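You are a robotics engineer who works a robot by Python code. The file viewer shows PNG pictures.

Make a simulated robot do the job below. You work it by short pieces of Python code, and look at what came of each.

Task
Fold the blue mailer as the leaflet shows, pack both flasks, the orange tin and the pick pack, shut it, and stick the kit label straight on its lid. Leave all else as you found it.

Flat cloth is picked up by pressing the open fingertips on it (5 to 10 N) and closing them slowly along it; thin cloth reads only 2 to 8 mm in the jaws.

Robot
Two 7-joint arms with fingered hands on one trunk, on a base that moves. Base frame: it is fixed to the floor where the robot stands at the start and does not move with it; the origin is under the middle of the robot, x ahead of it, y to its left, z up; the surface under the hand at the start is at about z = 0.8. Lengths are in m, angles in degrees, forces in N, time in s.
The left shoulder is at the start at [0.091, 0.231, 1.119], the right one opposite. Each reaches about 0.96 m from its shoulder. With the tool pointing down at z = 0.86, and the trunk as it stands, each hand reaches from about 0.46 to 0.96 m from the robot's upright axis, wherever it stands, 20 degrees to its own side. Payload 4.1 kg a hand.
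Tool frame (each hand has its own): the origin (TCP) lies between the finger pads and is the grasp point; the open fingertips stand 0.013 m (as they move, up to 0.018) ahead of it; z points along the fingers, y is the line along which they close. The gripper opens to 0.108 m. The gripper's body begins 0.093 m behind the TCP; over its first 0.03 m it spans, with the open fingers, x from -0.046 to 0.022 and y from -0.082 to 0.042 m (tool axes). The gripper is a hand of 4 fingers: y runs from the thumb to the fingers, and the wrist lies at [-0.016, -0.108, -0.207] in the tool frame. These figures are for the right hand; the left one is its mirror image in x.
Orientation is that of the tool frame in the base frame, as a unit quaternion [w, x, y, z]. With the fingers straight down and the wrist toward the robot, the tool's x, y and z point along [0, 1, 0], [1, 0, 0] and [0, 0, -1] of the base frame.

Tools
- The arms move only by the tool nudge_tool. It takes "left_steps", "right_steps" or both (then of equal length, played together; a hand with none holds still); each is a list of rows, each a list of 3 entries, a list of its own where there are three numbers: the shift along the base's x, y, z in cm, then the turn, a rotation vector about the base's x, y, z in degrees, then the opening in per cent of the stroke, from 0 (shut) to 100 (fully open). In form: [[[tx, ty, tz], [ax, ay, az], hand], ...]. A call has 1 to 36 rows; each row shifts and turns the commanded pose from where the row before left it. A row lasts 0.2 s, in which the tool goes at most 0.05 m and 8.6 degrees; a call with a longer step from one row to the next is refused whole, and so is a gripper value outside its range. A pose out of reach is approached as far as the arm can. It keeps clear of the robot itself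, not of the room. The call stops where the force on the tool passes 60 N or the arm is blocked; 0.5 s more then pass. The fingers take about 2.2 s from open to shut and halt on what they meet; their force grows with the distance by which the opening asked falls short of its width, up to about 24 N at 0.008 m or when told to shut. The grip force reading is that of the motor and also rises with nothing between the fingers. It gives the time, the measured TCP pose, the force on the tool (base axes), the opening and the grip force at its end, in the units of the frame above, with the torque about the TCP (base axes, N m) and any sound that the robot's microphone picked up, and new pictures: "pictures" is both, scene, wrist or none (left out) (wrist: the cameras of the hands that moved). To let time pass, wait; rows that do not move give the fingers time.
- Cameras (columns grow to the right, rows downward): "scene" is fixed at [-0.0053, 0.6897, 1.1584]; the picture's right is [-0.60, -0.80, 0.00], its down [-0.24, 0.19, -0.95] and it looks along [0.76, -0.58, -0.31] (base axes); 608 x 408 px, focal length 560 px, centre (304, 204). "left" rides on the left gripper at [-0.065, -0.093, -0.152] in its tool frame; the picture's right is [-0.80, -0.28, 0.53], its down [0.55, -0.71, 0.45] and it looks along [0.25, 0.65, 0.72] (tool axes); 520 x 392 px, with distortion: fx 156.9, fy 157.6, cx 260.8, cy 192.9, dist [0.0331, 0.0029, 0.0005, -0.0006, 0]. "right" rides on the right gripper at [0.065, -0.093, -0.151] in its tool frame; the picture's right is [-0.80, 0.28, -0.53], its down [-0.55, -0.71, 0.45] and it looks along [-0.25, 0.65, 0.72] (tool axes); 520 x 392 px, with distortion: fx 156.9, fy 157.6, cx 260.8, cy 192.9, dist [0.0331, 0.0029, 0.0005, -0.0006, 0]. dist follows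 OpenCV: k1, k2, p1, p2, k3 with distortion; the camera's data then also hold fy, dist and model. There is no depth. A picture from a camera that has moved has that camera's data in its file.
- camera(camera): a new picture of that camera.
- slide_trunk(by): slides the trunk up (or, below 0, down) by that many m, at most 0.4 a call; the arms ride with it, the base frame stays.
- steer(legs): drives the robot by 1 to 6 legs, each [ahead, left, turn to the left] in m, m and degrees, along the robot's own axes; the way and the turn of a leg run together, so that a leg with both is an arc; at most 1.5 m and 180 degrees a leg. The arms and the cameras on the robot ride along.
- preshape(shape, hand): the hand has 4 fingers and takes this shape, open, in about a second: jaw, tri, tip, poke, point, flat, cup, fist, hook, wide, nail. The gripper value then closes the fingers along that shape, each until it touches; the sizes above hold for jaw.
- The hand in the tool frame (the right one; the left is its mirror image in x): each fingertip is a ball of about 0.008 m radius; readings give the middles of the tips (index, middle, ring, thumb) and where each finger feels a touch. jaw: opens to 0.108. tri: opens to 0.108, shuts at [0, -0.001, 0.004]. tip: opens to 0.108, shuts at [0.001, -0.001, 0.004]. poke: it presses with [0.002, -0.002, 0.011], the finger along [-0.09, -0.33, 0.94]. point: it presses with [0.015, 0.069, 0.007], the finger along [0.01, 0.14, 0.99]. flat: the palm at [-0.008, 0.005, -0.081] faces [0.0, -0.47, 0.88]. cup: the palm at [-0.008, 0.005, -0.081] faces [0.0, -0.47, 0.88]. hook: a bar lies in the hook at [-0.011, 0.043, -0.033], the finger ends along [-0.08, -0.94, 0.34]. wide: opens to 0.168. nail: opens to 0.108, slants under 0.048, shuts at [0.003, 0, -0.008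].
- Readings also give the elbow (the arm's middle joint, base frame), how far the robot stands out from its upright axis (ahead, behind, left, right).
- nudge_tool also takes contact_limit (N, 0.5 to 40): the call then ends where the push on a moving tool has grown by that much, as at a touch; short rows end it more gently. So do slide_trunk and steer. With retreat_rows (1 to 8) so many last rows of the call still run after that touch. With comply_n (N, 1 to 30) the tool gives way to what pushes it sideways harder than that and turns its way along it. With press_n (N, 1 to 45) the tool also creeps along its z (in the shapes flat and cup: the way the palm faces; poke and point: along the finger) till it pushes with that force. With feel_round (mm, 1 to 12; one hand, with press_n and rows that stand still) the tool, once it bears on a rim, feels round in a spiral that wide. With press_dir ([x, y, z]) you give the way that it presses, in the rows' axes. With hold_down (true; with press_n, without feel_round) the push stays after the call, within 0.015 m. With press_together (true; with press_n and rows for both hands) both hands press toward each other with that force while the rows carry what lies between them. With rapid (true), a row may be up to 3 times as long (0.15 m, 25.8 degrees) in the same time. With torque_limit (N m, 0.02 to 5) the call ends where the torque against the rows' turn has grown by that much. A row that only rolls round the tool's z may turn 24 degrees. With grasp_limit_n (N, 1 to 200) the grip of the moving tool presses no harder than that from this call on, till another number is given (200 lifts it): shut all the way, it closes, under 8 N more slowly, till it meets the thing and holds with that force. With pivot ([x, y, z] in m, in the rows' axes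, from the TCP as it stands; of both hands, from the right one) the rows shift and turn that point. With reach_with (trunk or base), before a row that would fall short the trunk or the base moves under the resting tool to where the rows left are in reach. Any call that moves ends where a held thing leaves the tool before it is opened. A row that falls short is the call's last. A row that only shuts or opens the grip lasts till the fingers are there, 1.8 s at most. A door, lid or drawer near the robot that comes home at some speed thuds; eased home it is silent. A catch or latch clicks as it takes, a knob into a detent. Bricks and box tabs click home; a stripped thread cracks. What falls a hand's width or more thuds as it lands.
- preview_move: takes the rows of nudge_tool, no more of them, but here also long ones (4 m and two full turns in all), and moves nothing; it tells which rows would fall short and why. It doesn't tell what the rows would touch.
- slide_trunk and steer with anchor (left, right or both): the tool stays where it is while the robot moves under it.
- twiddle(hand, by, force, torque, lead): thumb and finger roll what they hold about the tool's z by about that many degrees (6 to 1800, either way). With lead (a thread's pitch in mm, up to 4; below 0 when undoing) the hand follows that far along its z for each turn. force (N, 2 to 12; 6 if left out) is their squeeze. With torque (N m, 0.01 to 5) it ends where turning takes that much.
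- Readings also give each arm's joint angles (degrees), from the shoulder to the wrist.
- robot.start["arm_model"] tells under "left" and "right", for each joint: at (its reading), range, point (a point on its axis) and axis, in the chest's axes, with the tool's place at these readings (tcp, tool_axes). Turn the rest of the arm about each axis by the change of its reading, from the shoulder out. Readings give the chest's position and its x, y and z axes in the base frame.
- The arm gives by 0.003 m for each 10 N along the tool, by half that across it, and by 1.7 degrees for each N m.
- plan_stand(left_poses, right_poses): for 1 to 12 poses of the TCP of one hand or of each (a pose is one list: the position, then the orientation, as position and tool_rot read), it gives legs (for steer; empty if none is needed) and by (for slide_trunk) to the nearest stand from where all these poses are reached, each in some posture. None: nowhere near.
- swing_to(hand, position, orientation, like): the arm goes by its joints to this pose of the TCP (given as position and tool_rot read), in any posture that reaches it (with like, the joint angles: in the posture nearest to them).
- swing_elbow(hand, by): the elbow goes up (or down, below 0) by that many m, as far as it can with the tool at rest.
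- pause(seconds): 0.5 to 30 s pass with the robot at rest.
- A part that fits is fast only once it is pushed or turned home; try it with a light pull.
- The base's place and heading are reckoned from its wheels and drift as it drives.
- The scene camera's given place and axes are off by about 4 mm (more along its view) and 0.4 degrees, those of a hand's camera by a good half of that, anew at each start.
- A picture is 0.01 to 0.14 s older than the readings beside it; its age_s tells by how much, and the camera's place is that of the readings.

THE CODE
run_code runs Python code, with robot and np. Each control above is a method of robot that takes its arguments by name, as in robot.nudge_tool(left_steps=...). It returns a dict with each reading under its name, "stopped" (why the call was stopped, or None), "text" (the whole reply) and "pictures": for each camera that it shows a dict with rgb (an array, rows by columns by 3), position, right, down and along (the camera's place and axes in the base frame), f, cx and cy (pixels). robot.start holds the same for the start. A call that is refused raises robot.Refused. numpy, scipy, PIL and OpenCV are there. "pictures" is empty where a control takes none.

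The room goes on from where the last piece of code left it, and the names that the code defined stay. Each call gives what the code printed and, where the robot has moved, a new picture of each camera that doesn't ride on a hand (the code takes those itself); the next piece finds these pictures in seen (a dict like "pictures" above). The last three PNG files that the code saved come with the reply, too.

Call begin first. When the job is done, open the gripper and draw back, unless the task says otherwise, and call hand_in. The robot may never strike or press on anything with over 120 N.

Request:
begin()

```text
The code runs in /workdir/runs/start0.
time: 0.0
left_position: [0.6692, 0.0829, 1.0102]
left_tool_rot: [-0.001, 0.707, 0.707, 0.0]
left_contact_force: [-0.8, 0.6, -0.5]
left_torque: [-0.02, -0.02, -0.01]
left_opening: 0.1078
left_grip_force: 0.1
left_shape: jaw
left_fingertips: [[-0.0087, 0.0617, 0.0041], [0.0108, 0.0623, 0.0039], [0.0275, 0.0621, -0.0008], [0.0074, -0.0612, 0.0014]]
left_joint angles: [104.1, 52.8, -85.0, 92.3, -102.5, 70.3, -113.9]
left_elbow: [0.4104, 0.3936, 1.2558]
right_position: [0.5696, -0.376, 1.0139]
right_tool_rot: [0.0, 0.707, 0.708, -0.001]
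right_contact_force: [-0.9, -0.2, -0.5]
right_torque: [0.0, 0.03, -0.03]
right_opening: 0.1076
right_grip_force: 0.0
right_shape: jaw
right_fingertips: [[0.0092, 0.0602, 0.0036], [-0.0108, 0.0624, 0.004], [-0.0278, 0.0618, 0.0001], [-0.0071, -0.0617, 0.0015]]
right_joint angles: [37.1, 56.2, 1.0, 128.9, 59.0, -112.0, 42.2]
right_elbow: [0.2867, -0.5324, 0.9609]
trunk travel left (down, up): [-0.6, 0.34]
robot x, y, heading: [-0.0027, -0.0041, -0.0]
stands out: [0.751, 0.289, 0.471, 0.619]
chest position: [0.004, -0.0011, 1.0935]
chest axes: [[1.0, 0.0, -0.0042], [0.0, 1.0, 0.001], [0.0042, -0.001, 1.0]]
at 0 s; pictures: scene
```

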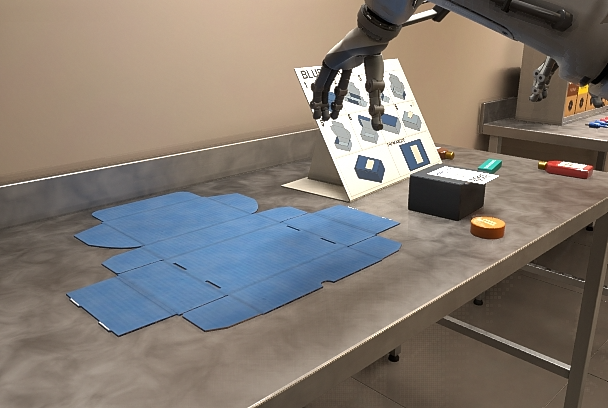

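```python
from PIL import Image
import cv2, json
def save(p,name,s=2):
    im=Image.fromarray(p['rgb']); im=im.resize((int(im.width*s),int(im.height*s)),Image.LANCZOS); im.save(name)
P={}
for c in ['scene','left','right']:
    r=robot.camera(camera=c); P[c]=r['pictures'][c]; save(P[c],c+'.png',2.5)
    print({k:v for k,v in P[c].items() if k!='rgb'})
print(robot.start.keys()); print(robot.start['arm_model'])
import os; print(os.listdir('.'))
```

```text
{'position': array([-0.0053,  0.6897,  1.1584]), 'right': array([-0.6043, -0.7968,  0.    ]), 'down': array([-0.2441,  0.1851, -0.9519]), 'along': array([ 0.7585, -0.5752, -0.3064]), 'f': 560.5, 'cx': 304.0, 'cy': 204.0, 'age_s': 0.094}
{'position': array([0.576 , 0.018 , 1.1604]), 'right': array([-0.2819, -0.7982, -0.5324]), 'down': array([-0.7078,  0.5476, -0.4463]), 'along': array([ 0.6478,  0.251 , -0.7192]), 'f': 156.9, 'cx': 260.8, 'cy': 192.9, 'fy': 157.6, 'dist': array([ 0.0331,  0.0029,  0.0005, -0.0006,  0.    ]), 'model': 'radial', 'age_s': 0.051}
{'position': array([ 0.4751, -0.311 ,  1.1658]), 'right': array([ 0.2826, -0.7987,  0.5312]), 'down': array([-0.7067, -0.5478, -0.4477]), 'along': array([ 0.6486, -0.249 , -0.7193]), 'f': 156.9, 'cx': 260.8, 'cy': 192.9, 'fy': 157.6, 'dist': array([ 0.0331,  0.0029,  0.0005, -0.0006,  0.    ]), 'model': 'radial', 'age_s': 0.042}
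dict_keys(['stopped', 'text', 'time', 'left_position', 'left_tool_rot', 'left_contact_force', 'left_torque', 'left_opening', 'left_grip_force', 'left_shape', 'left_fingertips', 'left_joint angles', 'left_elbow', 'right_position', 'right_tool_rot', 'right_contact_force', 'right_torque', 'right_opening', 'right_grip_force', 'right_shape', 'right_fingertips', 'right_joint angles', 'right_elbow', 'trunk travel left (down, up)', 'robot x, y, heading', 'stands out', 'chest position', 'chest axes', 'pictures', 'arm_model'])
{'left': {'at': [104.06, 52.78, -84.98, 92.35, -102.47, 70.28, -113.92], 'range': [[-66.0, 170.0], [-23.0, 147.0], [-147.0, 147.0], [2.0, 144.0], [-164.0, 164.0], [-115.0, 115.0], [-172.0, 172.0]], 'point': [[0.0654, 0.1667, 0.0004], [0.0864, 0.2323, 0.0263], [0.1768, 0.2895, 0.068], [0.4049, 0.3965, 0.1648], [0.4841, 0.3202, 0.1725], [0.5509, 0.1006, 0.1284], [0.5844, 0.1006, 0.0847]], 'axis': [[0.0012, -0.9556, -0.2946], [-0.2469, -0.2858, 0.926], [-0.7873, -0.498, -0.3636], [0.2954, 0.213, -0.9313], [-0.5085, 0.8603, 0.0355], [0.7259, 0.4062, 0.555], [-0.6075, 0.0004, 0.7943]], 'slides': [False, False, False, False, False, False, False], 'tcp': [0.6607, 0.0843, -0.0778], 'tool_axes': [[-0.0005, 1.0, -0.0009], [1.0, 0.0005, 0.0071], [0.0071, -0.0009, -1.0]]}, 'right': {'at': [37.1, 56.22, 1.03, 128.89, 59.01, -111.97, 42.2], 'range': [[-66.0, 170.0], [-23.0, 147.0], [-147.0, 147.0], [2.0, 144.0], [-164.0, 164.0], [-115.0, 115.0], [-172.0, 172.0]], 'point': [[0.0654, -0.1646, 0.0007], [0.0785, -0.2369, 0.0051], [0.1325, -0.3271, -0.0412], [0.2834, -0.5322, -0.1306], [0.3442, -0.4823, -0.0533], [0.4504, -0.3905, 0.1336], [0.4838, -0.3906, 0.0899]], 'axis': [[-0.0012, -0.9551, 0.2964], [-0.7952, -0.1788, -0.5794], [0.4703, -0.7851, -0.4031], [-0.3971, -0.5961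, 0.6978], [0.3183, 0.6237, 0.7139], [0.5334, -0.7404, 0.409], [0.6076, -0.001, -0.7942]], 'slides': [False, False, False, False, False, False, False], 'tcp': [0.5601, -0.3745, -0.0726], 'tool_axes': [[0.0001, 1.0, -0.0011], [1.0, -0.0001, 0.0073], [0.0073, -0.0011, -1.0]]}}
['now.json', '.link', '.new', '.mark', 'scene.png', '.shown', 'printed.txt', 'left.png', 'pics', 'right.png']
at 0 s; pictures: scene.png, left.png, right.png
```

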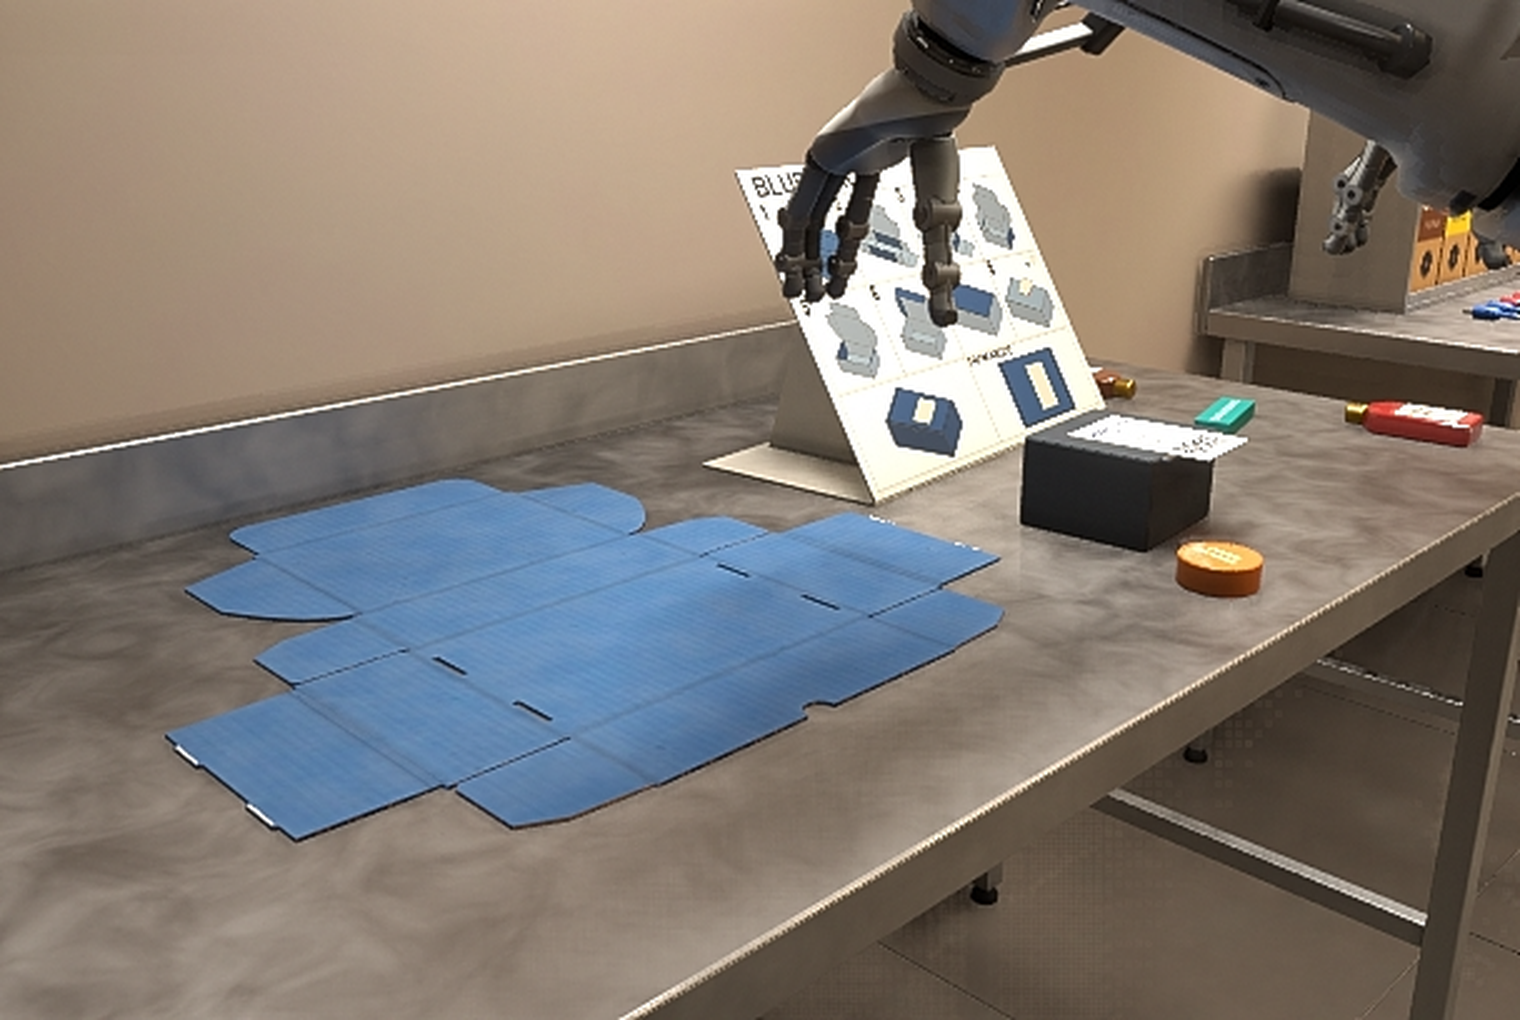

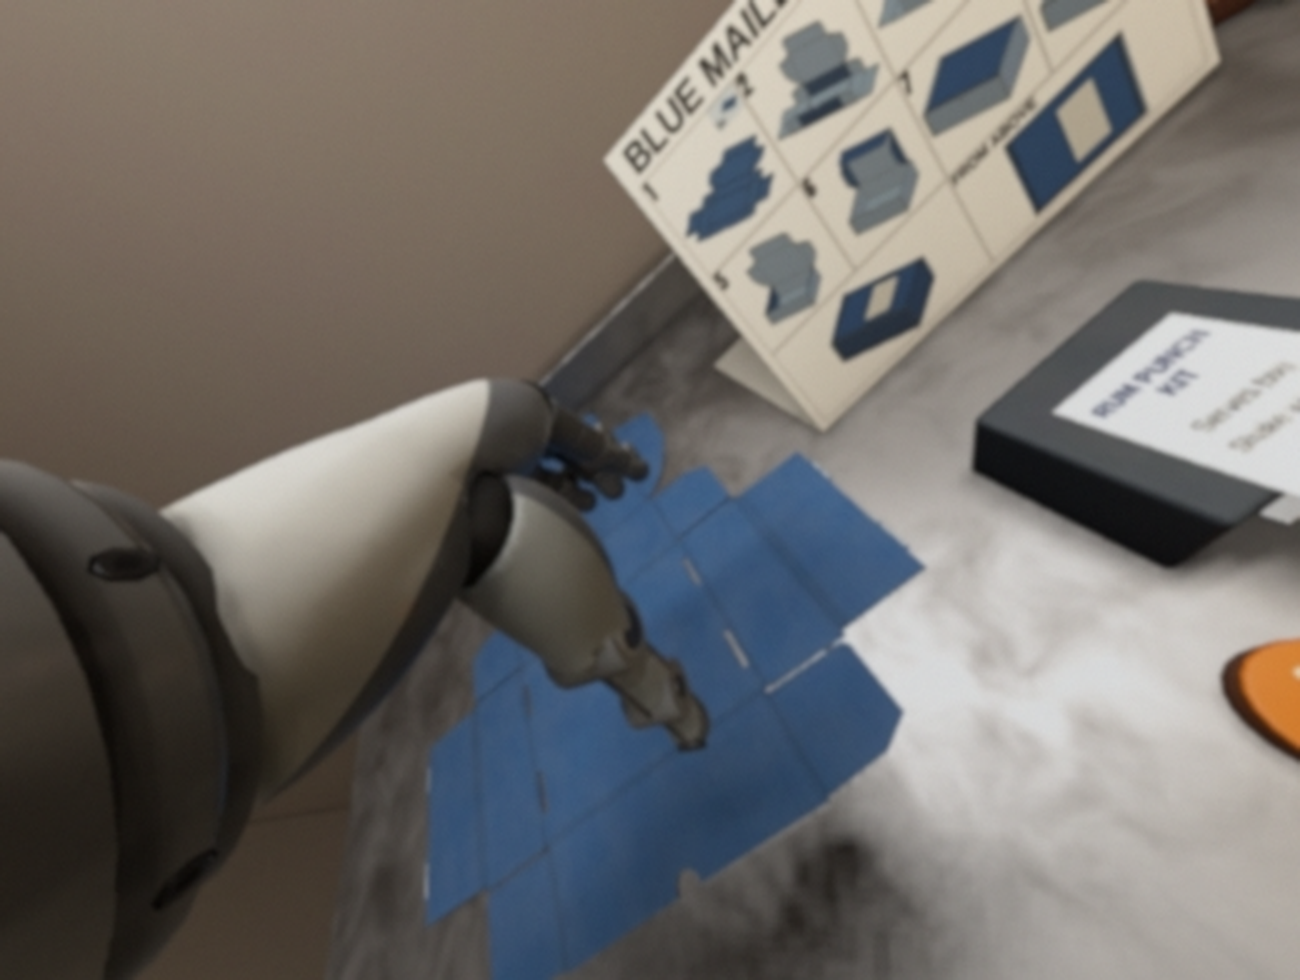

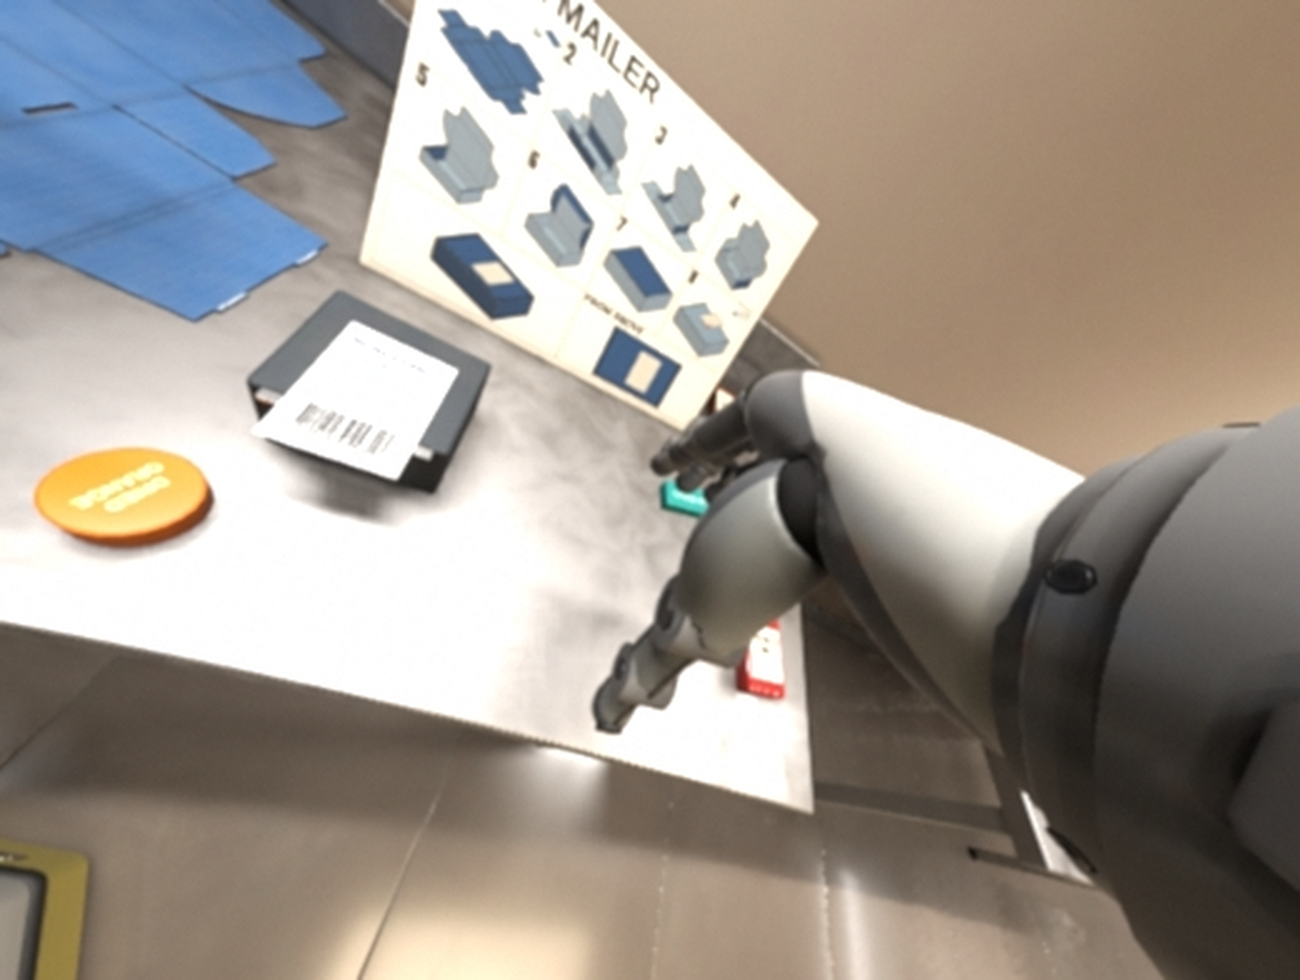

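```python
from scipy.spatial.transform import Rotation as Rot
import time
np.set_printoptions(precision=4,suppress=True,linewidth=160)
def ray(p,u,v):
    fy=p.get('fy',p['f'])
    if 'dist' in p:
        K=np.array([[p['f'],0,p['cx']],[0,fy,p['cy']],[0,0,1]])
        x,y=cv2.undistortPointsIter(np.array([[[u,v]]],float),K,np.array(p['dist'],float),None,None,(3,100,1e-9))[0,0]
    else: x,y=(u-p['cx'])/p['f'],(v-p['cy'])/fy
    d=p['right']*x+p['down']*y+p['along']; return d/np.linalg.norm(d)
def bp(p,u,v,z=0.8):
    d=ray(p,u,v); return p['position']+d*(z-p['position'][2])/d[2]
def proj(p,X):
    X=np.atleast_2d(np.array(X,float))-p['position']
    c=np.stack([X@p['right'],X@p['down'],X@p['along']],1)
    x=c[:,0]/c[:,2]; y=c[:,1]/c[:,2]
    if 'dist' in p:
        k1,k2,p1,p2,k3=p['dist']; r2=x*x+y*y; g=1+k1*r2+k2*r2**2+k3*r2**3
        x,y=x*g+2*p1*x*y+p2*(r2+2*x*x), y*g+p1*(r2+2*y*y)+2*p2*x*y
    return np.stack([p['f']*x+p['cx'],p.get('fy',p['f'])*y+p['cy']],1)
def tri(obs):
    A=np.zeros((3,3));b=np.zeros(3)
    for p,u,v in obs:
        d=ray(p,u,v);M=np.eye(3)-np.outer(d,d);A+=M;b+=M@p['position']
    X=np.linalg.solve(A,b)
    return X,[np.linalg.norm(np.cross(X-p['position'],ray(p,u,v))) for p,u,v in obs]
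def ortho(p,x0,x1,y0,y1,z=0.8,res=0.001,name=None,grid=0.05):
    # picture: up = +x, left = +y
    xs=np.arange(x1,x0,-res); ys=np.arange(y1,y0,-res)
    XX,YY=np.meshgrid(xs,ys,indexing='ij')
    pts=np.stack([XX.ravel(),YY.ravel(),np.full(XX.size,z)],1)
    uv=proj(p,pts); bad=((pts-p['position'])@p['along'])<0.01; uv[bad]=-100
    uv=uv.reshape(XX.shape+(2,)).astype(np.float32)
    im=cv2.remap(p['rgb'],uv[...,0],uv[...,1],cv2.INTER_CUBIC).copy()
    if grid:
        ov=im.copy()
        for x in np.arange(np.ceil(x0/grid)*grid,x1,grid):
            r=int(round((x1-x)/res)); cv2.line(ov,(0,r),(im.shape[1],r),(255,255,0),1); cv2.putText(im,'%.2f'%x,(2,r-2),0,0.4,(255,0,0),1);cv2.putText(ov,'%.2f'%x,(2,r-2),0,0.4,(255,0,0),1)
        for y in np.arange(np.ceil(y0/grid)*grid,y1,grid):
            c=int(round((y1-y)/res)); cv2.line(ov,(c,0),(c,im.shape[0]),(255,255,0),1); cv2.putText(im,'%.2f'%y,(c+2,12),0,0.4,(255,0,0),1);cv2.putText(ov,'%.2f'%y,(c+2,12),0,0.4,(255,0,0),1)
        im=cv2.addWeighted(im,0.7,ov,0.3,0)
    if name: Image.fromarray(im).save(name)
    return im
print(tri([(P['scene'],876/2.5,501/2.5),(P['left'],822/2.5,431/2.5),(P['right'],361/2.5,261/2.5)]))
print(tri([(P['scene'],1000/2.5,557/2.5),(P['left'],925/2.5,567/2.5),(P['right'],196/2.5,321/2.5)]))
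print(tri([(P['scene'],735/2.5,170/2.5),(P['left'],604/2.5,158/2.5)]))
print(tri([(P['scene'],996/2.5,146/2.5),(P['right'],818/2.5,222/2.5)]))
ortho(P['scene'],0.3,1.2,-0.8,0.7,name='o.png',grid=0.1);
```

```text
(array([ 0.8177, -0.0505,  0.811 ]), [np.float64(0.003228888290310656), np.float64(0.004280385420917872), np.float64(0.002170512529487048)])
(array([ 0.6678, -0.0401,  0.8064]), [np.float64(0.003086090619369226), np.float64(0.004027656542499132), np.float64(0.0025672618253864323)])
(array([ 0.9521, -0.0105,  1.0713]), [np.float64(4.3109990388514e-05), np.float64(4.310999038850482e-05)])
(array([ 1.0453, -0.4159,  1.0704]), [np.float64(0.0017111370581885585), np.float64(0.0017111370581888651)])
at 0 s; pictures: o.png
```

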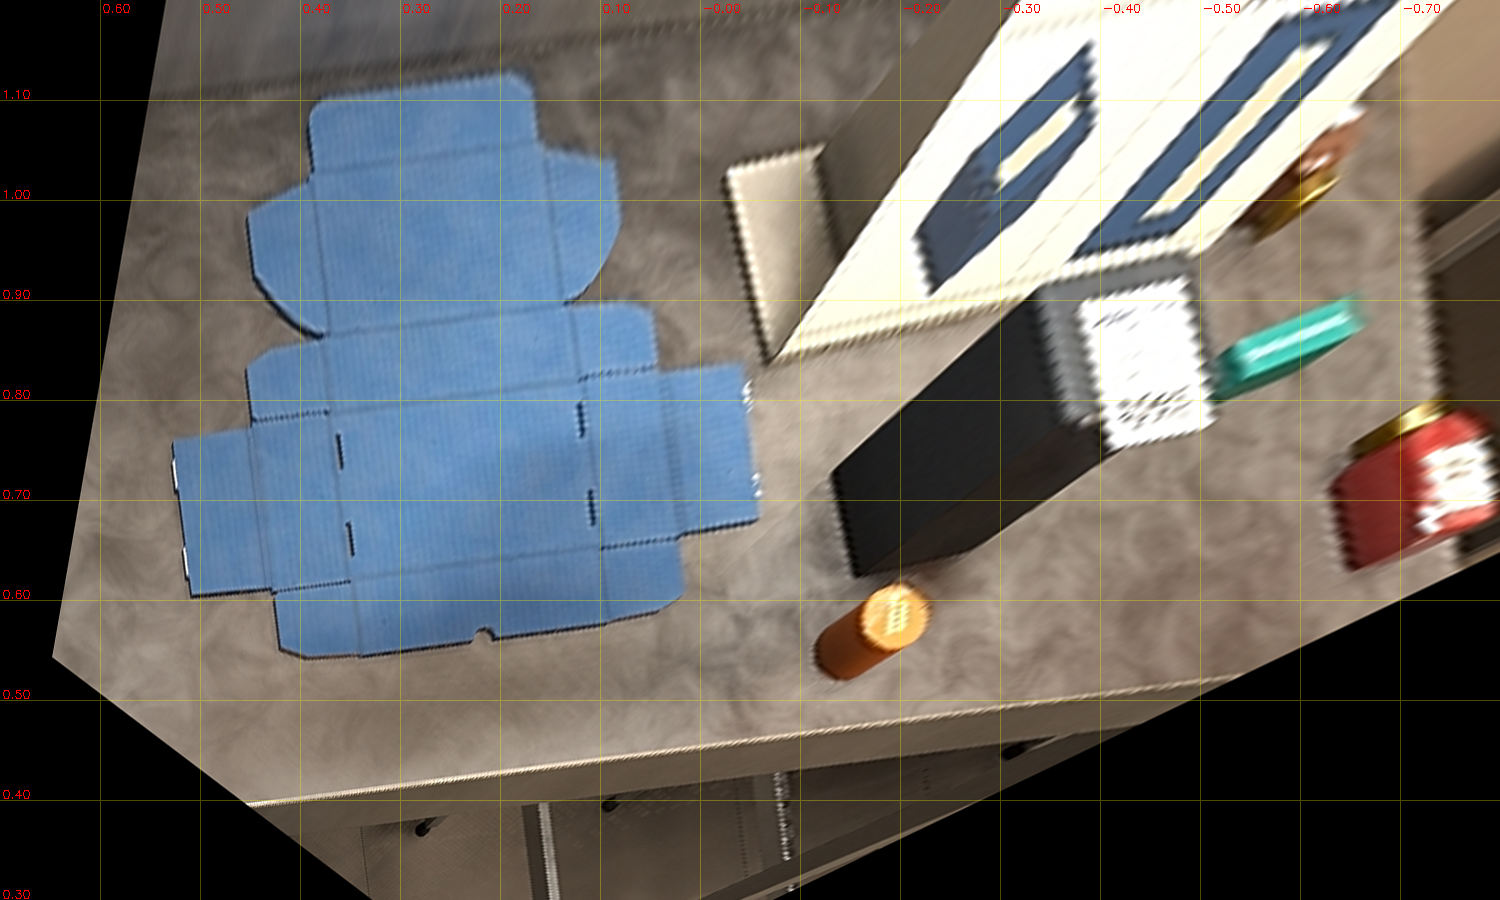

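```python
ST={}
def upd(r):
    for k,v in r.items():
        if k not in('pictures','text'): ST[k]=v
    return r
upd(robot.start)
def q2R(q): return Rot.from_quat([q[1],q[2],q[3],q[0]]).as_matrix()
def R2q(R):
    q=Rot.from_matrix(R).as_quat(); return [float(q[3]),float(q[0]),float(q[1]),float(q[2])]
def pose(h): return np.array(ST[h+'_position'],float), q2R(ST[h+'_tool_rot'])
def RV(v): return Rot.from_rotvec(np.radians(np.array(v,float))).as_matrix()
def Rz(a): return RV([0,0,a])
def Rx(a): return RV([a,0,0])
def Ry(a): return RV([0,a,0])
RD=np.array([[0,1,0],[1,0,0],[0,0,-1]],float).T
GR={'left':100,'right':100}
def seg(p0,R0,p1,R1,g,step=0.04,ang=7.5,n=None):
    rv=np.degrees(Rot.from_matrix(R1@R0.T).as_rotvec()); d=np.array(p1)-p0
    if n is None: n=max(1,int(np.ceil(np.linalg.norm(d)/step)),int(np.ceil(np.linalg.norm(rv)/ang)))
    return [[[float(x) for x in d/n*100],[float(x) for x in rv/n],float(g)] for _ in range(n)]
def brief(r,hs=('left','right')):
    s='t=%.1f stop=%s'%(r.get('time',-1),r.get('stopped'))
    for h in hs:
        if h+'_position' in r: s+=' | %s p=%s F=%s op=%.4f gf=%.1f'%(h[0],np.array(r[h+'_position']),np.array(r[h+'_contact_force']),r[h+'_opening'],r[h+'_grip_force'])
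    known=('time','left_','right_','trunk travel','robot x','stands out','chest')
    ex=[l for l in r['text'].split('\n') if l.strip() and not l.startswith(known)]
    print(s, ex if ex else '')
def move(h,p=None,R=None,g=None,step=0.04,ang=7.5,quiet=False,**kw):
    p0,R0=pose(h)
    if p is None:p=p0
    if R is None:R=R0
    if g is not None: GR[h]=g
    rows=seg(p0,R0,np.array(p,float),R,GR[h],step,ang)
    for i in range(0,len(rows),36):
        r=upd(robot.nudge_tool(**{h+'_steps':rows[i:i+36]},**kw))
        if r['stopped']: break
    if not quiet: brief(r,(h,))
    return r
def prev(h,p,R):
    p0,R0=pose(h)
    r=robot.preview_move(**{h+'_steps':seg(p0,R0,np.array(p,float),R,GR[h],n=12)})
    print(r['text']); return r
def cam(c,name=None,s=2.5):
    p=robot.camera(camera=c)['pictures'][c]; P[c]=p
    if name is not False: save(p,name or c+'.png',s)
    return p
r=move('right',[0.72,-0.29,1.0],Ry(-20)@RD)
print(r['text'])
p=cam('right')
```

```text
t=2.1 stop=None | r p=[ 0.7179 -0.2914  1.0026] F=[ 0.4 -0.2 -0.2] op=0.1076 gf=0.0 ["right joints allow a turn about the tool's z of: [50.0, -220.0]"]
time: 2.1
left_position: [0.6693, 0.0833, 1.0104]
left_tool_rot: [-0.001, 0.707, 0.707, 0.0]
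left_contact_force: [0.1, 1.2, 0.1]
left_torque: [-0.01, 0.0, 0.01]
left_opening: 0.1078
left_grip_force: 0.0
left_shape: jaw
left_fingertips: [[-0.0087, 0.0617, 0.0041], [0.0108, 0.0623, 0.0039], [0.0275, 0.0621, -0.0008], [0.0074, -0.0612, 0.0014]]
left_joint angles: [104.2, 52.8, -84.9, 92.3, -102.3, 70.4, -114.1]
left_elbow: [0.4099, 0.3956, 1.2568]
right_position: [0.7179, -0.2914, 1.0026]
right_tool_rot: [0.122, 0.697, 0.696, 0.122]
right_contact_force: [0.4, -0.2, -0.2]
right_torque: [-0.02, -0.01, 0.01]
right_opening: 0.1076
right_grip_force: 0.0
right_shape: jaw
right_fingertips: [[0.0092, 0.0602, 0.0036], [-0.0108, 0.0624, 0.004], [-0.0278, 0.0618, 0.0001], [-0.0071, -0.0617, 0.0015]]
right_joint angles: [45.0, 48.6, -21.7, 116.5, 30.5, -85.9, 45.4]
right_elbow: [0.3446, -0.4822, 0.9503]
right joints allow a turn about the tool's z of: [50.0, -220.0]
trunk travel left (down, up): [-0.6, 0.34]
robot x, y, heading: [-0.0027, -0.0041, -0.0]
stands out: [0.79, 0.289, 0.471, 0.566]
chest position: [0.0059, -0.0008, 1.0918]
chest axes: [[1.0, 0.0001, -0.0046], [-0.0001, 1.0, 0.0006], [0.0046, -0.0006, 1.0]]
at 2 s; pictures: scene, right.png
```

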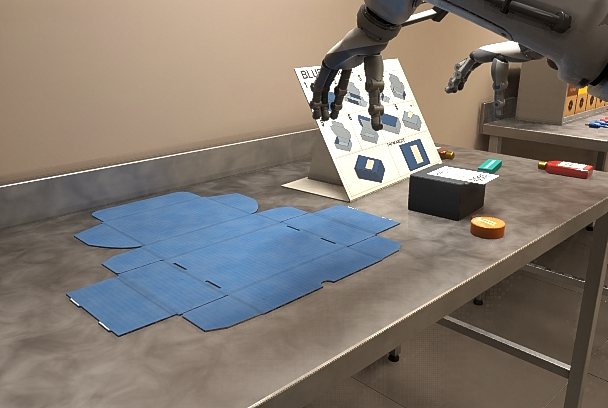

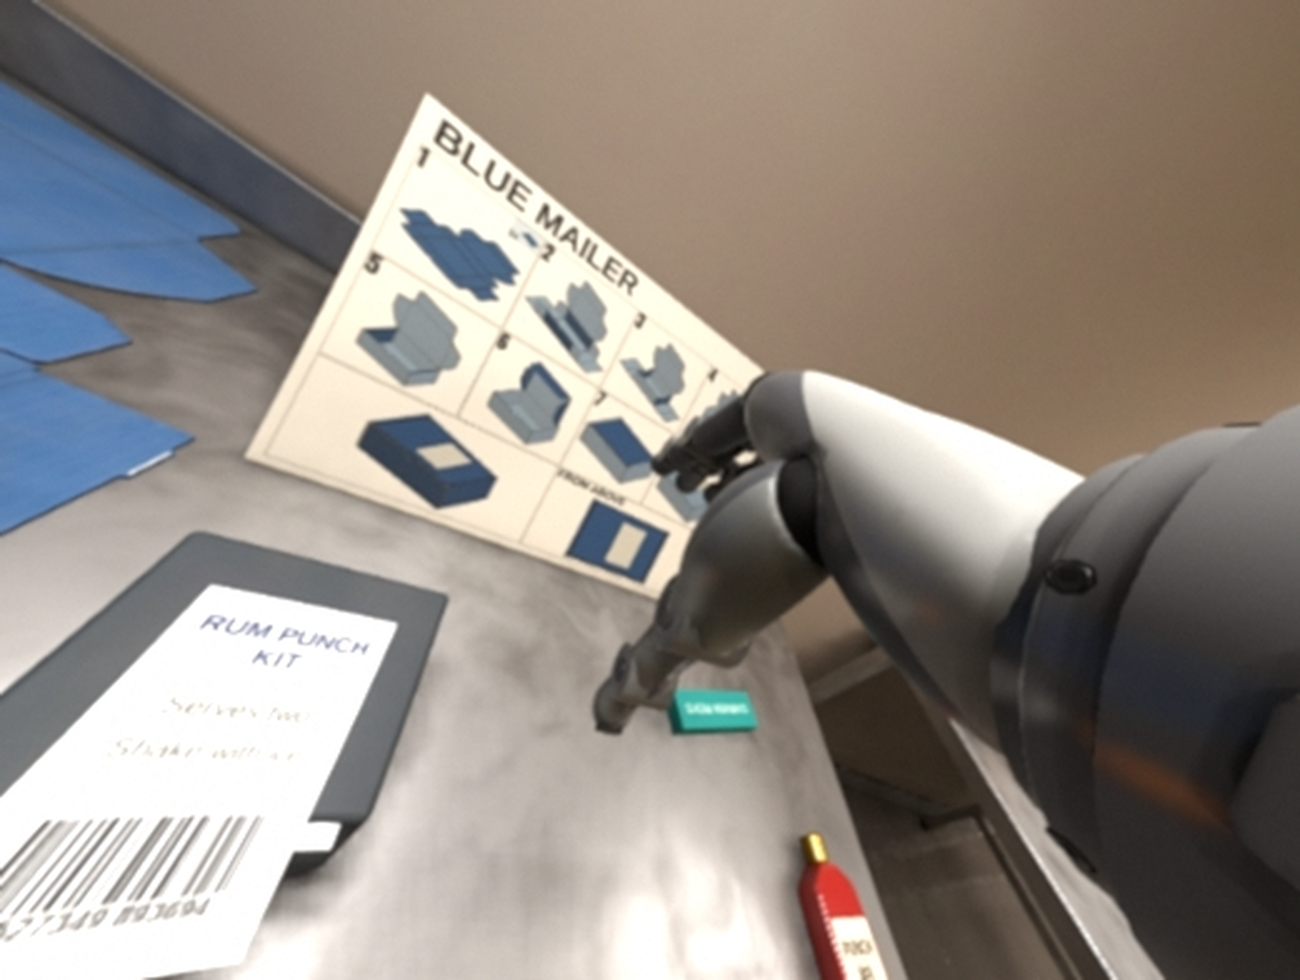

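```python
r=move('right',[0.86,-0.36,0.95],Ry(-15)@RD)
p=cam('right')
LB=np.array([0.8177,-0.0505,0.811]);LT=np.array([0.9521,-0.0105,1.0713]);RT=np.array([1.0453,-0.4159,1.0704])
def rect(p,O,U,V,W,H,name):
    a,b=np.meshgrid(np.linspace(-0.03,1.03,W),np.linspace(-0.03,1.03,H))
    pts=O+a.reshape(-1,1)*U+b.reshape(-1,1)*V
    uv=proj(p,pts).reshape(H,W,2).astype(np.float32)
    im=cv2.remap(p['rgb'],uv[...,0],uv[...,1],cv2.INTER_LANCZOS4); Image.fromarray(im).save(name); return im
rect(p,LT,RT-LT,LB-LT,1500,1060,'leaf.png');
```

```text
t=3.7 stop=None | r p=[ 0.8575 -0.3573  0.9491] F=[0.2 0.2 0. ] op=0.1076 gf=0.0 ["right joints allow a turn about the tool's z of: [100.0, -70.0]"]
at 4 s; pictures: scene, right.png, leaf.png
```

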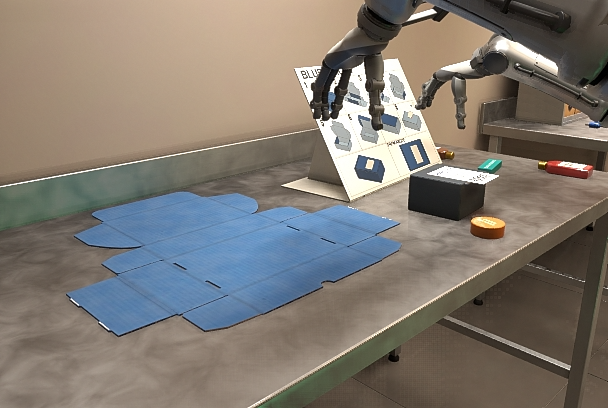

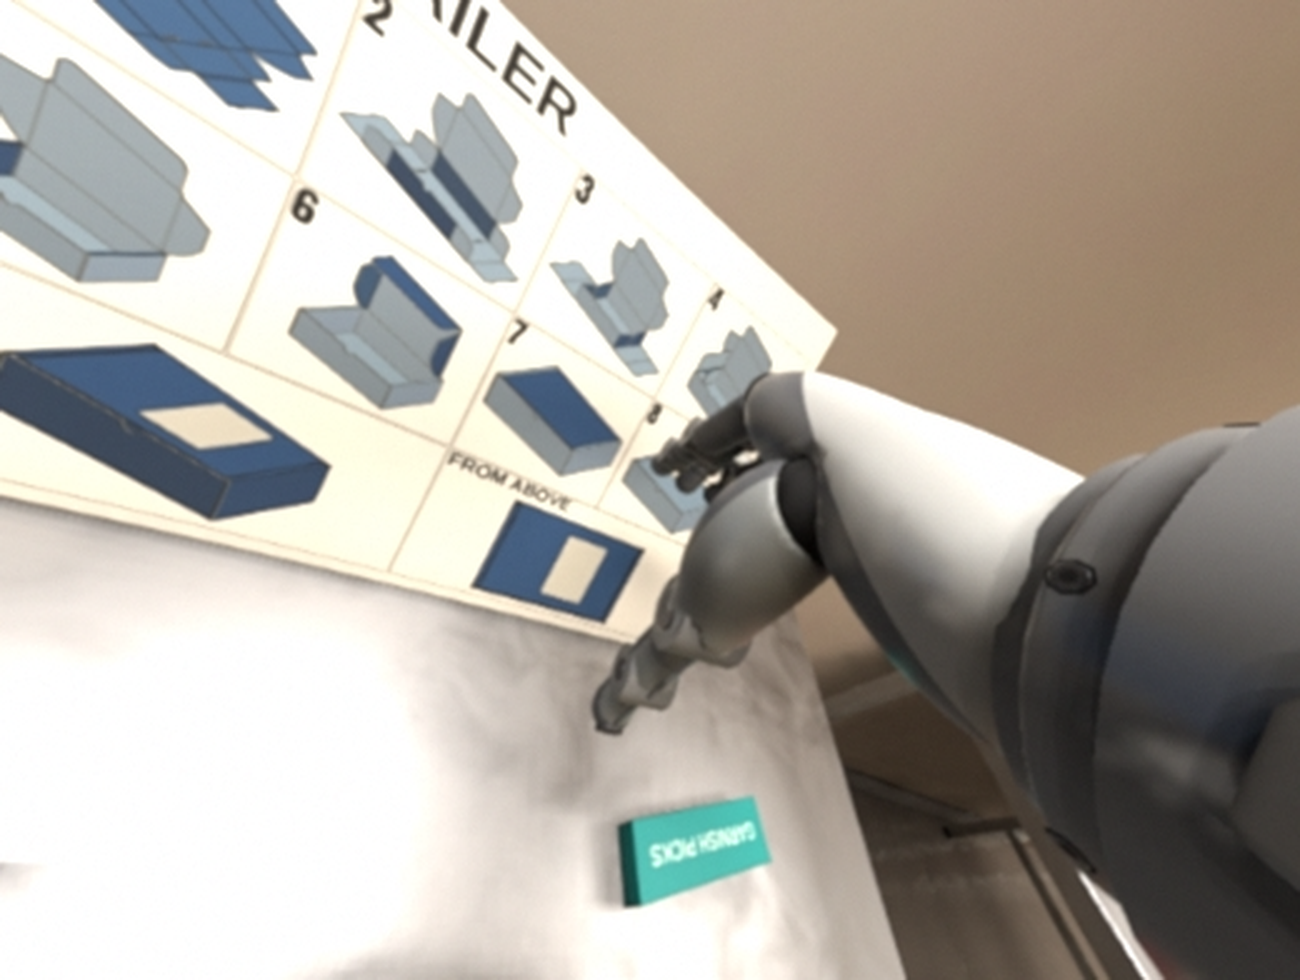

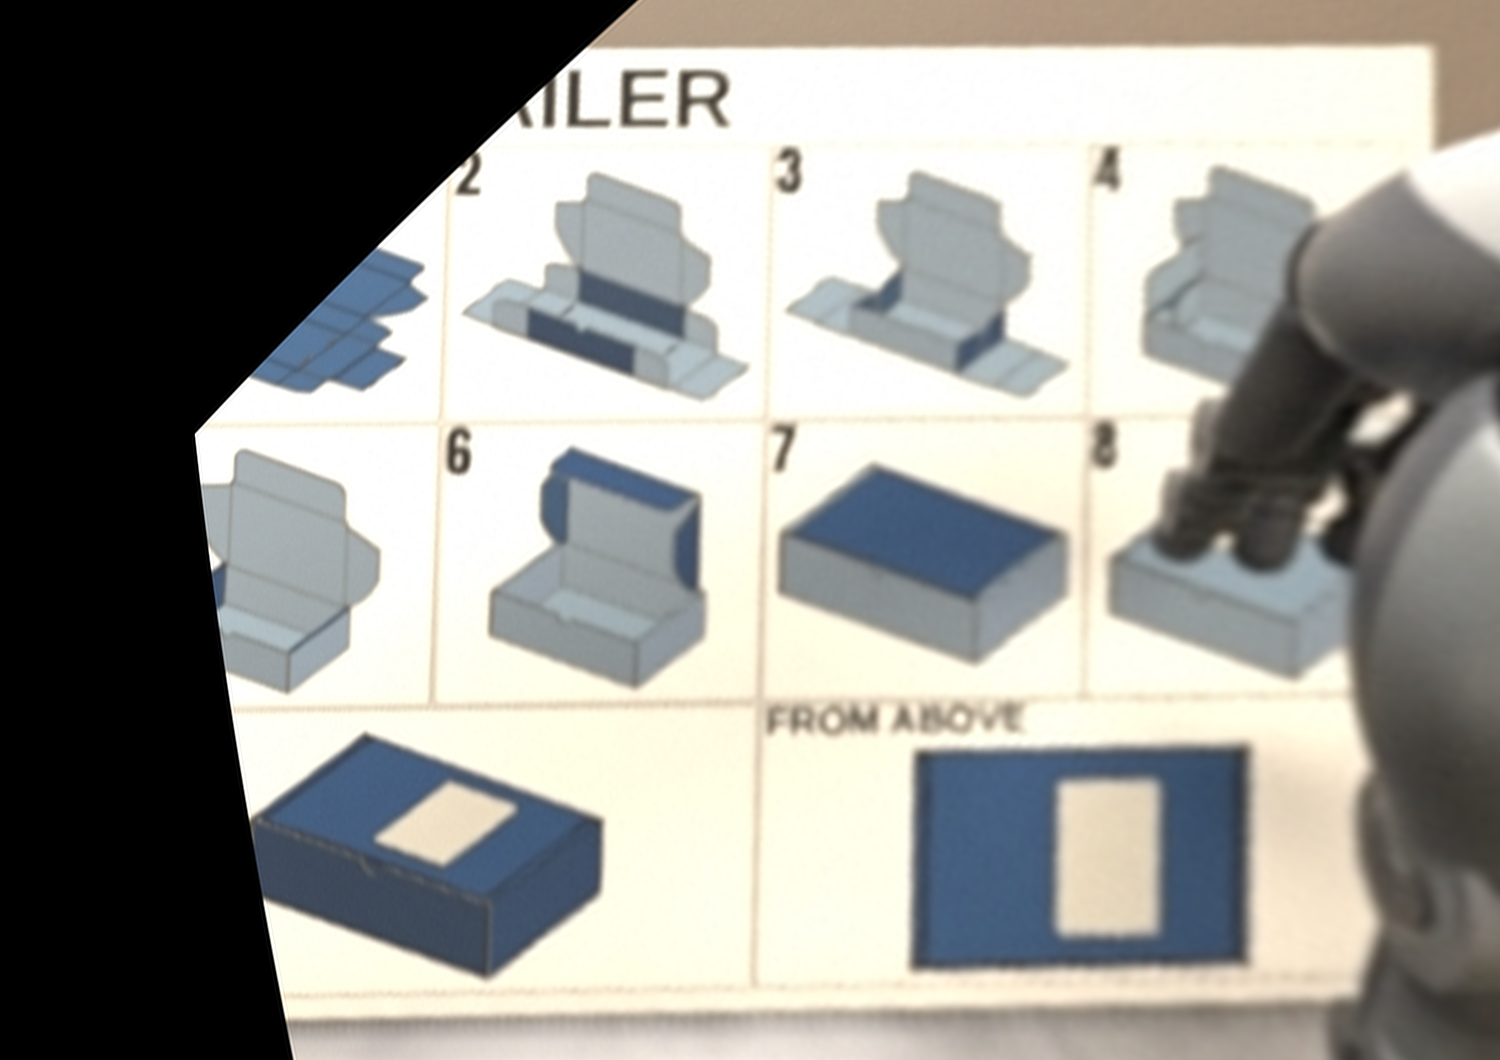

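```python
r=move('right',[0.87,-0.49,0.99],Ry(-25)@RD)
p=cam('right',False); PL1=p
rect(p,LT,RT-LT,LB-LT,1500,1060,'leaf1.png');
save(p,'right.png',2)
r=move('right',[0.80,-0.36,1.02],Ry(-30)@RD)
r=move('right',[0.82,-0.20,1.0],Ry(-30)@RD)
p=cam('right',False); PL2=p
rect(p,LT,RT-LT,LB-LT,1500,1060,'leaf2.png');
```

```text
t=5.6 stop=None | r p=[ 0.8736 -0.4883  0.9852] F=[ 0.1 -0.5  0.4] op=0.1076 gf=0.0 ["right joints allow a turn about the tool's z of: [100.0, -40.0]"]
t=7.1 stop=None | r p=[ 0.8005 -0.3617  1.0241] F=[ 0.3 -0.1 -0.7] op=0.1076 gf=0.1 ["right joints allow a turn about the tool's z of: [170.0, -190.0]"]
t=9.2 stop=None | r p=[ 0.8204 -0.202   1.0018] F=[-0.2  0.8 -0.4] op=0.1076 gf=0.1 ["right joints allow a turn about the tool's z of: [150.0, -190.0]"]
at 9 s; pictures: scene, leaf1.png, right.png, leaf2.png
```

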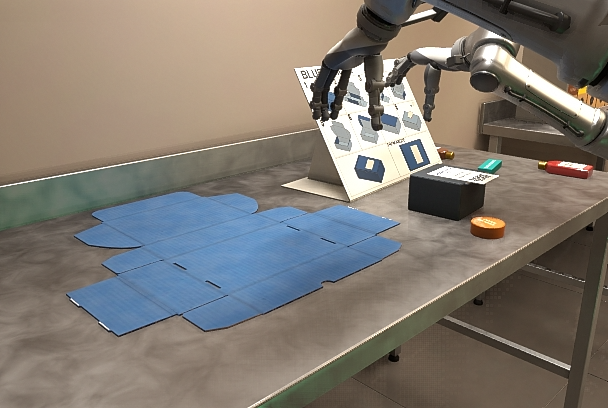

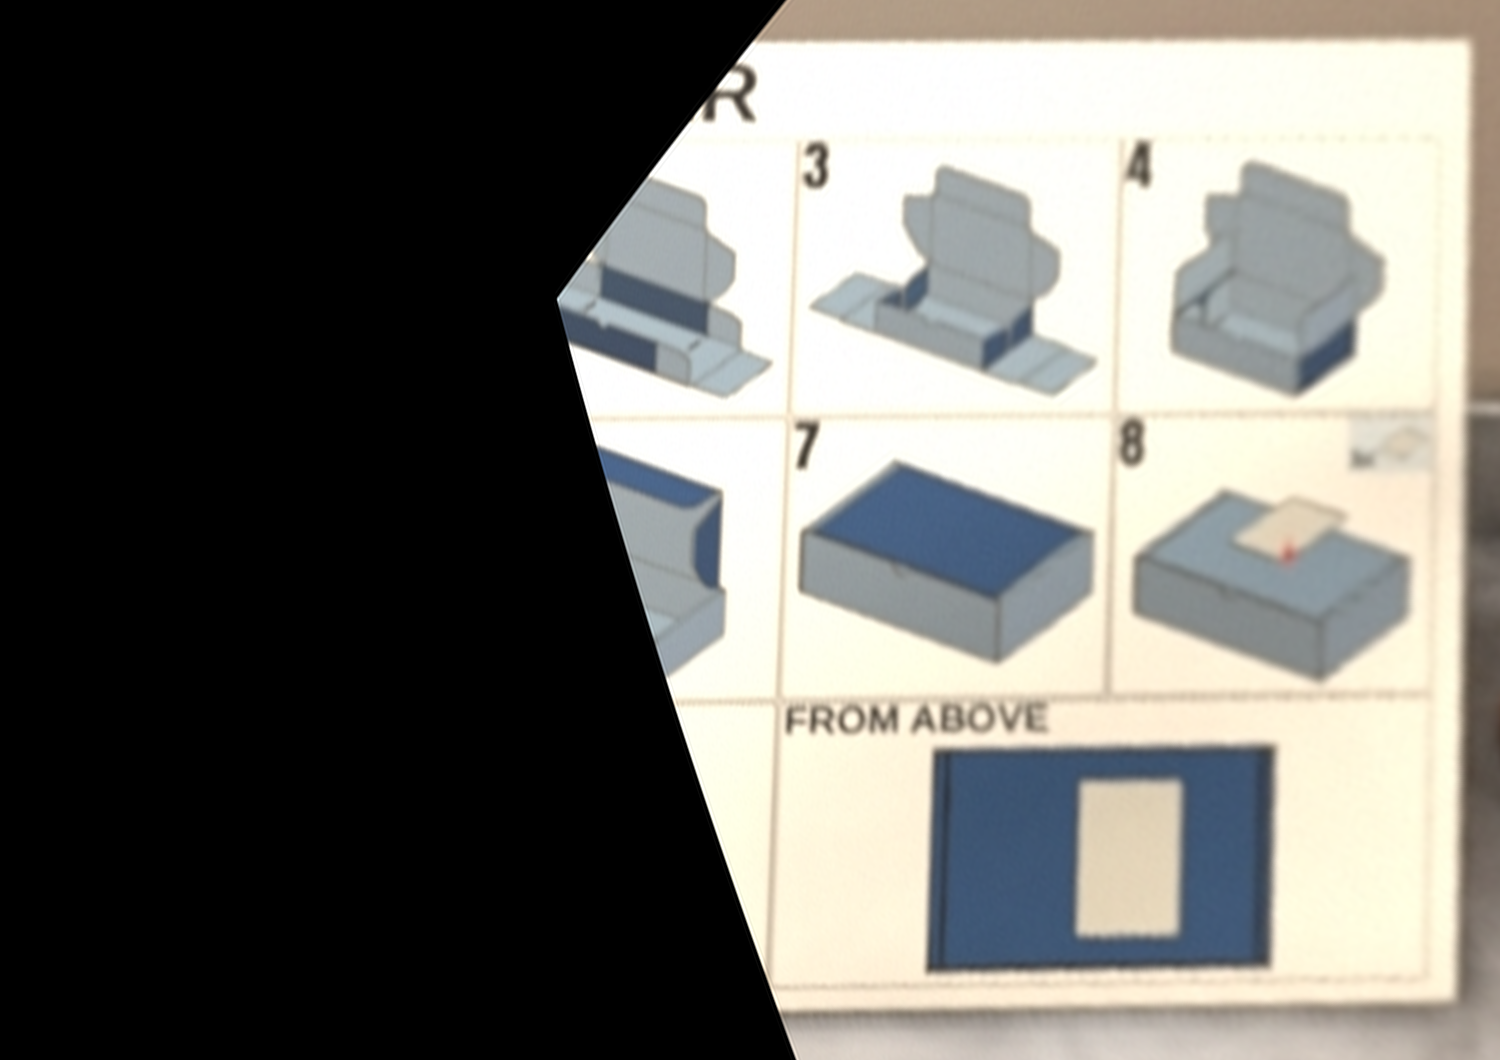

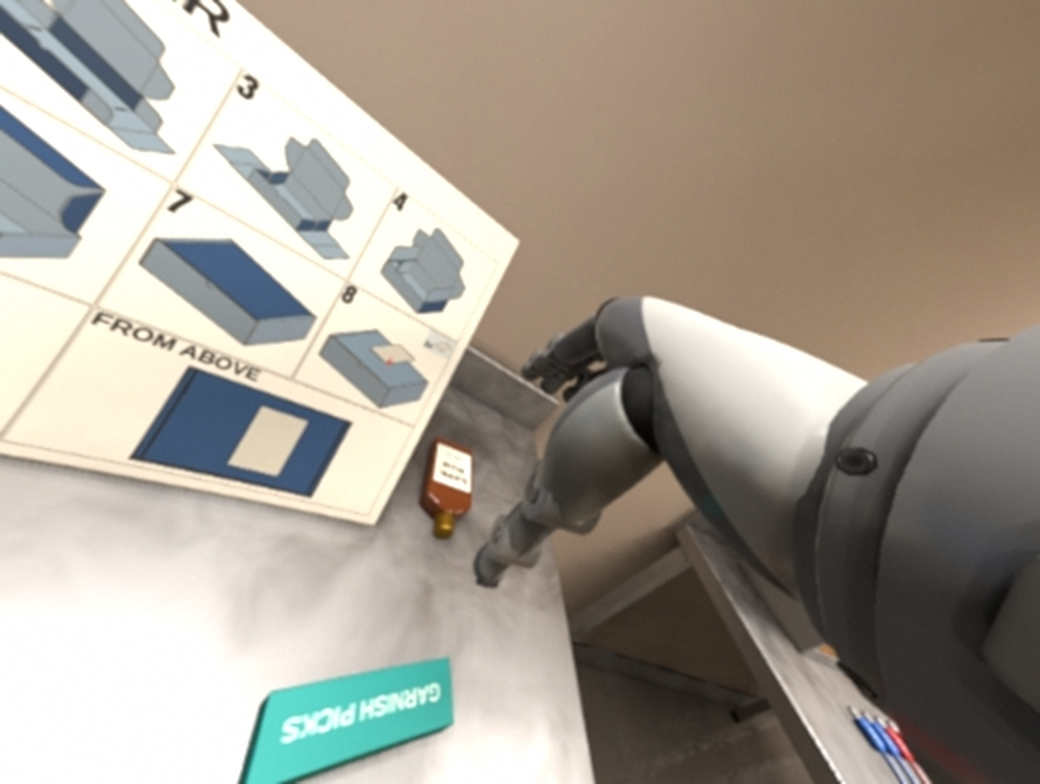

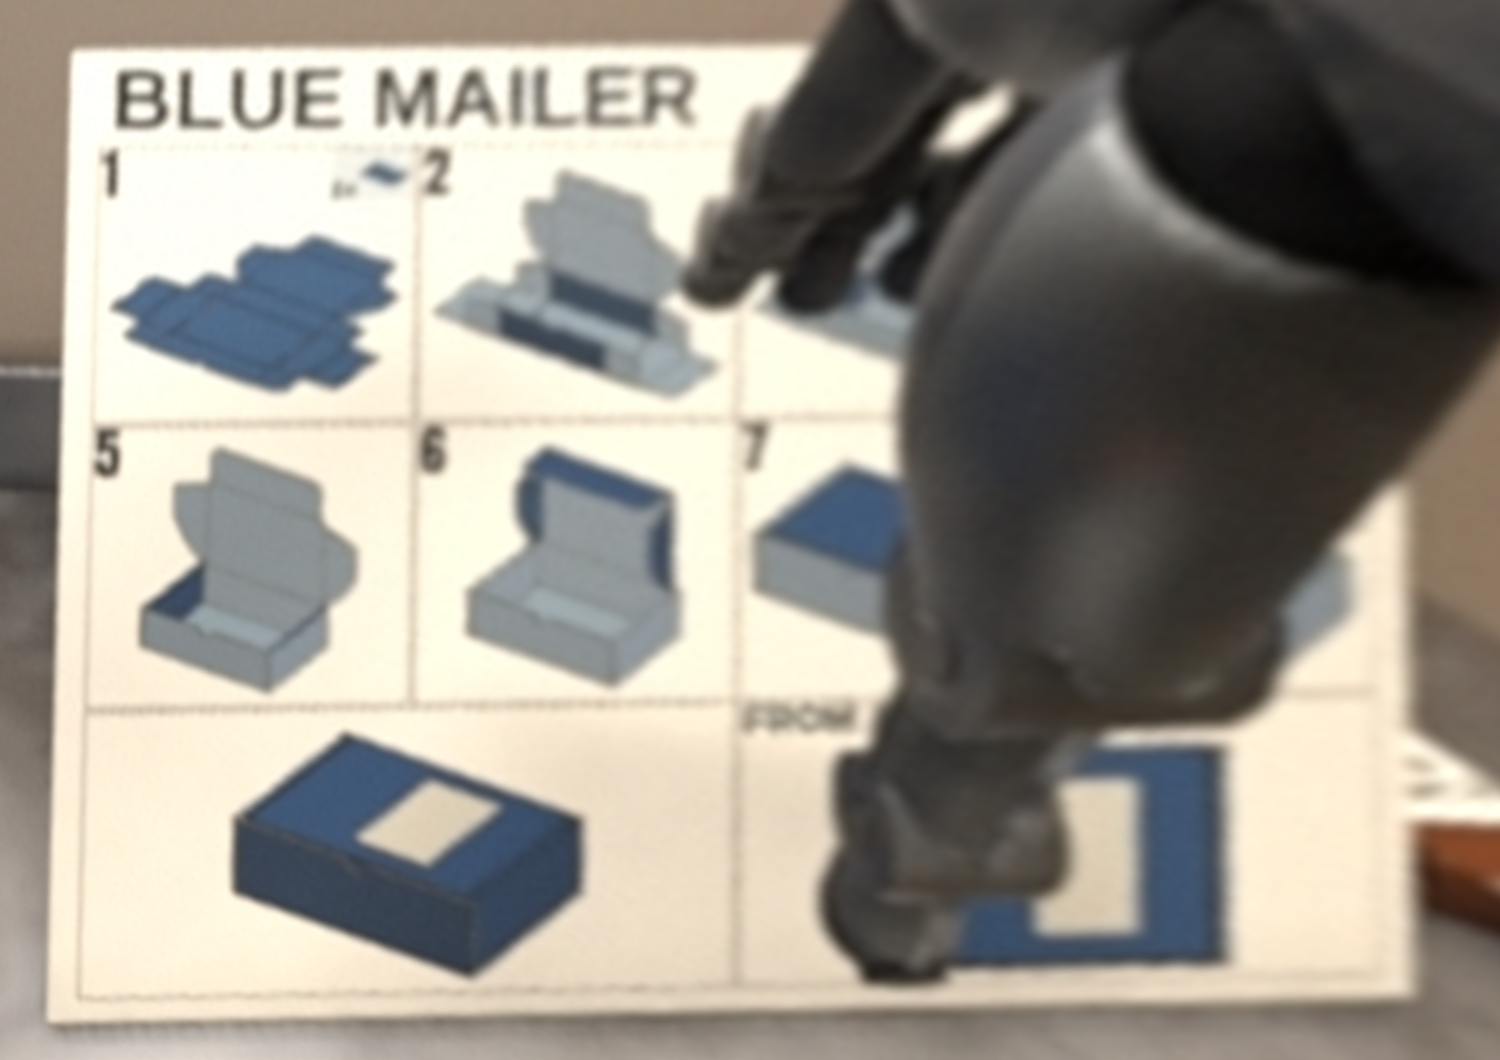

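```python
r=move('right',[0.58,-0.25,1.05],RD)
pr=cam('right',False)
r=move('left',[0.66,0.42,0.98],RD)
pl=cam('left',s=2.5)
ps=cam('scene',False)
ortho(pl,0.45,1.15,-0.15,0.6,z=0.805,res=0.0006,name='o.png');
im=Image.fromarray(ps['rgb']).crop((50,180,420,350)).resize((1480,680),Image.LANCZOS); im.save('crop.png')
```

```text
t=11.7 stop=None | r p=[ 0.5772 -0.2481  1.0523] F=[-0.4  0.5  1.2] op=0.1077 gf=0.0 ["right joints allow a turn about the tool's z of: [140.0, -230.0]"]
t=14.6 stop=None | l p=[0.6582 0.4228 0.9808] F=[ 0.1 -0.6 -0.1] op=0.1078 gf=0.1 ["left joints allow a turn about the tool's z of: [0.0, -170.0]"]
at 15 s; pictures: scene, left.png, o.png, crop.png
```

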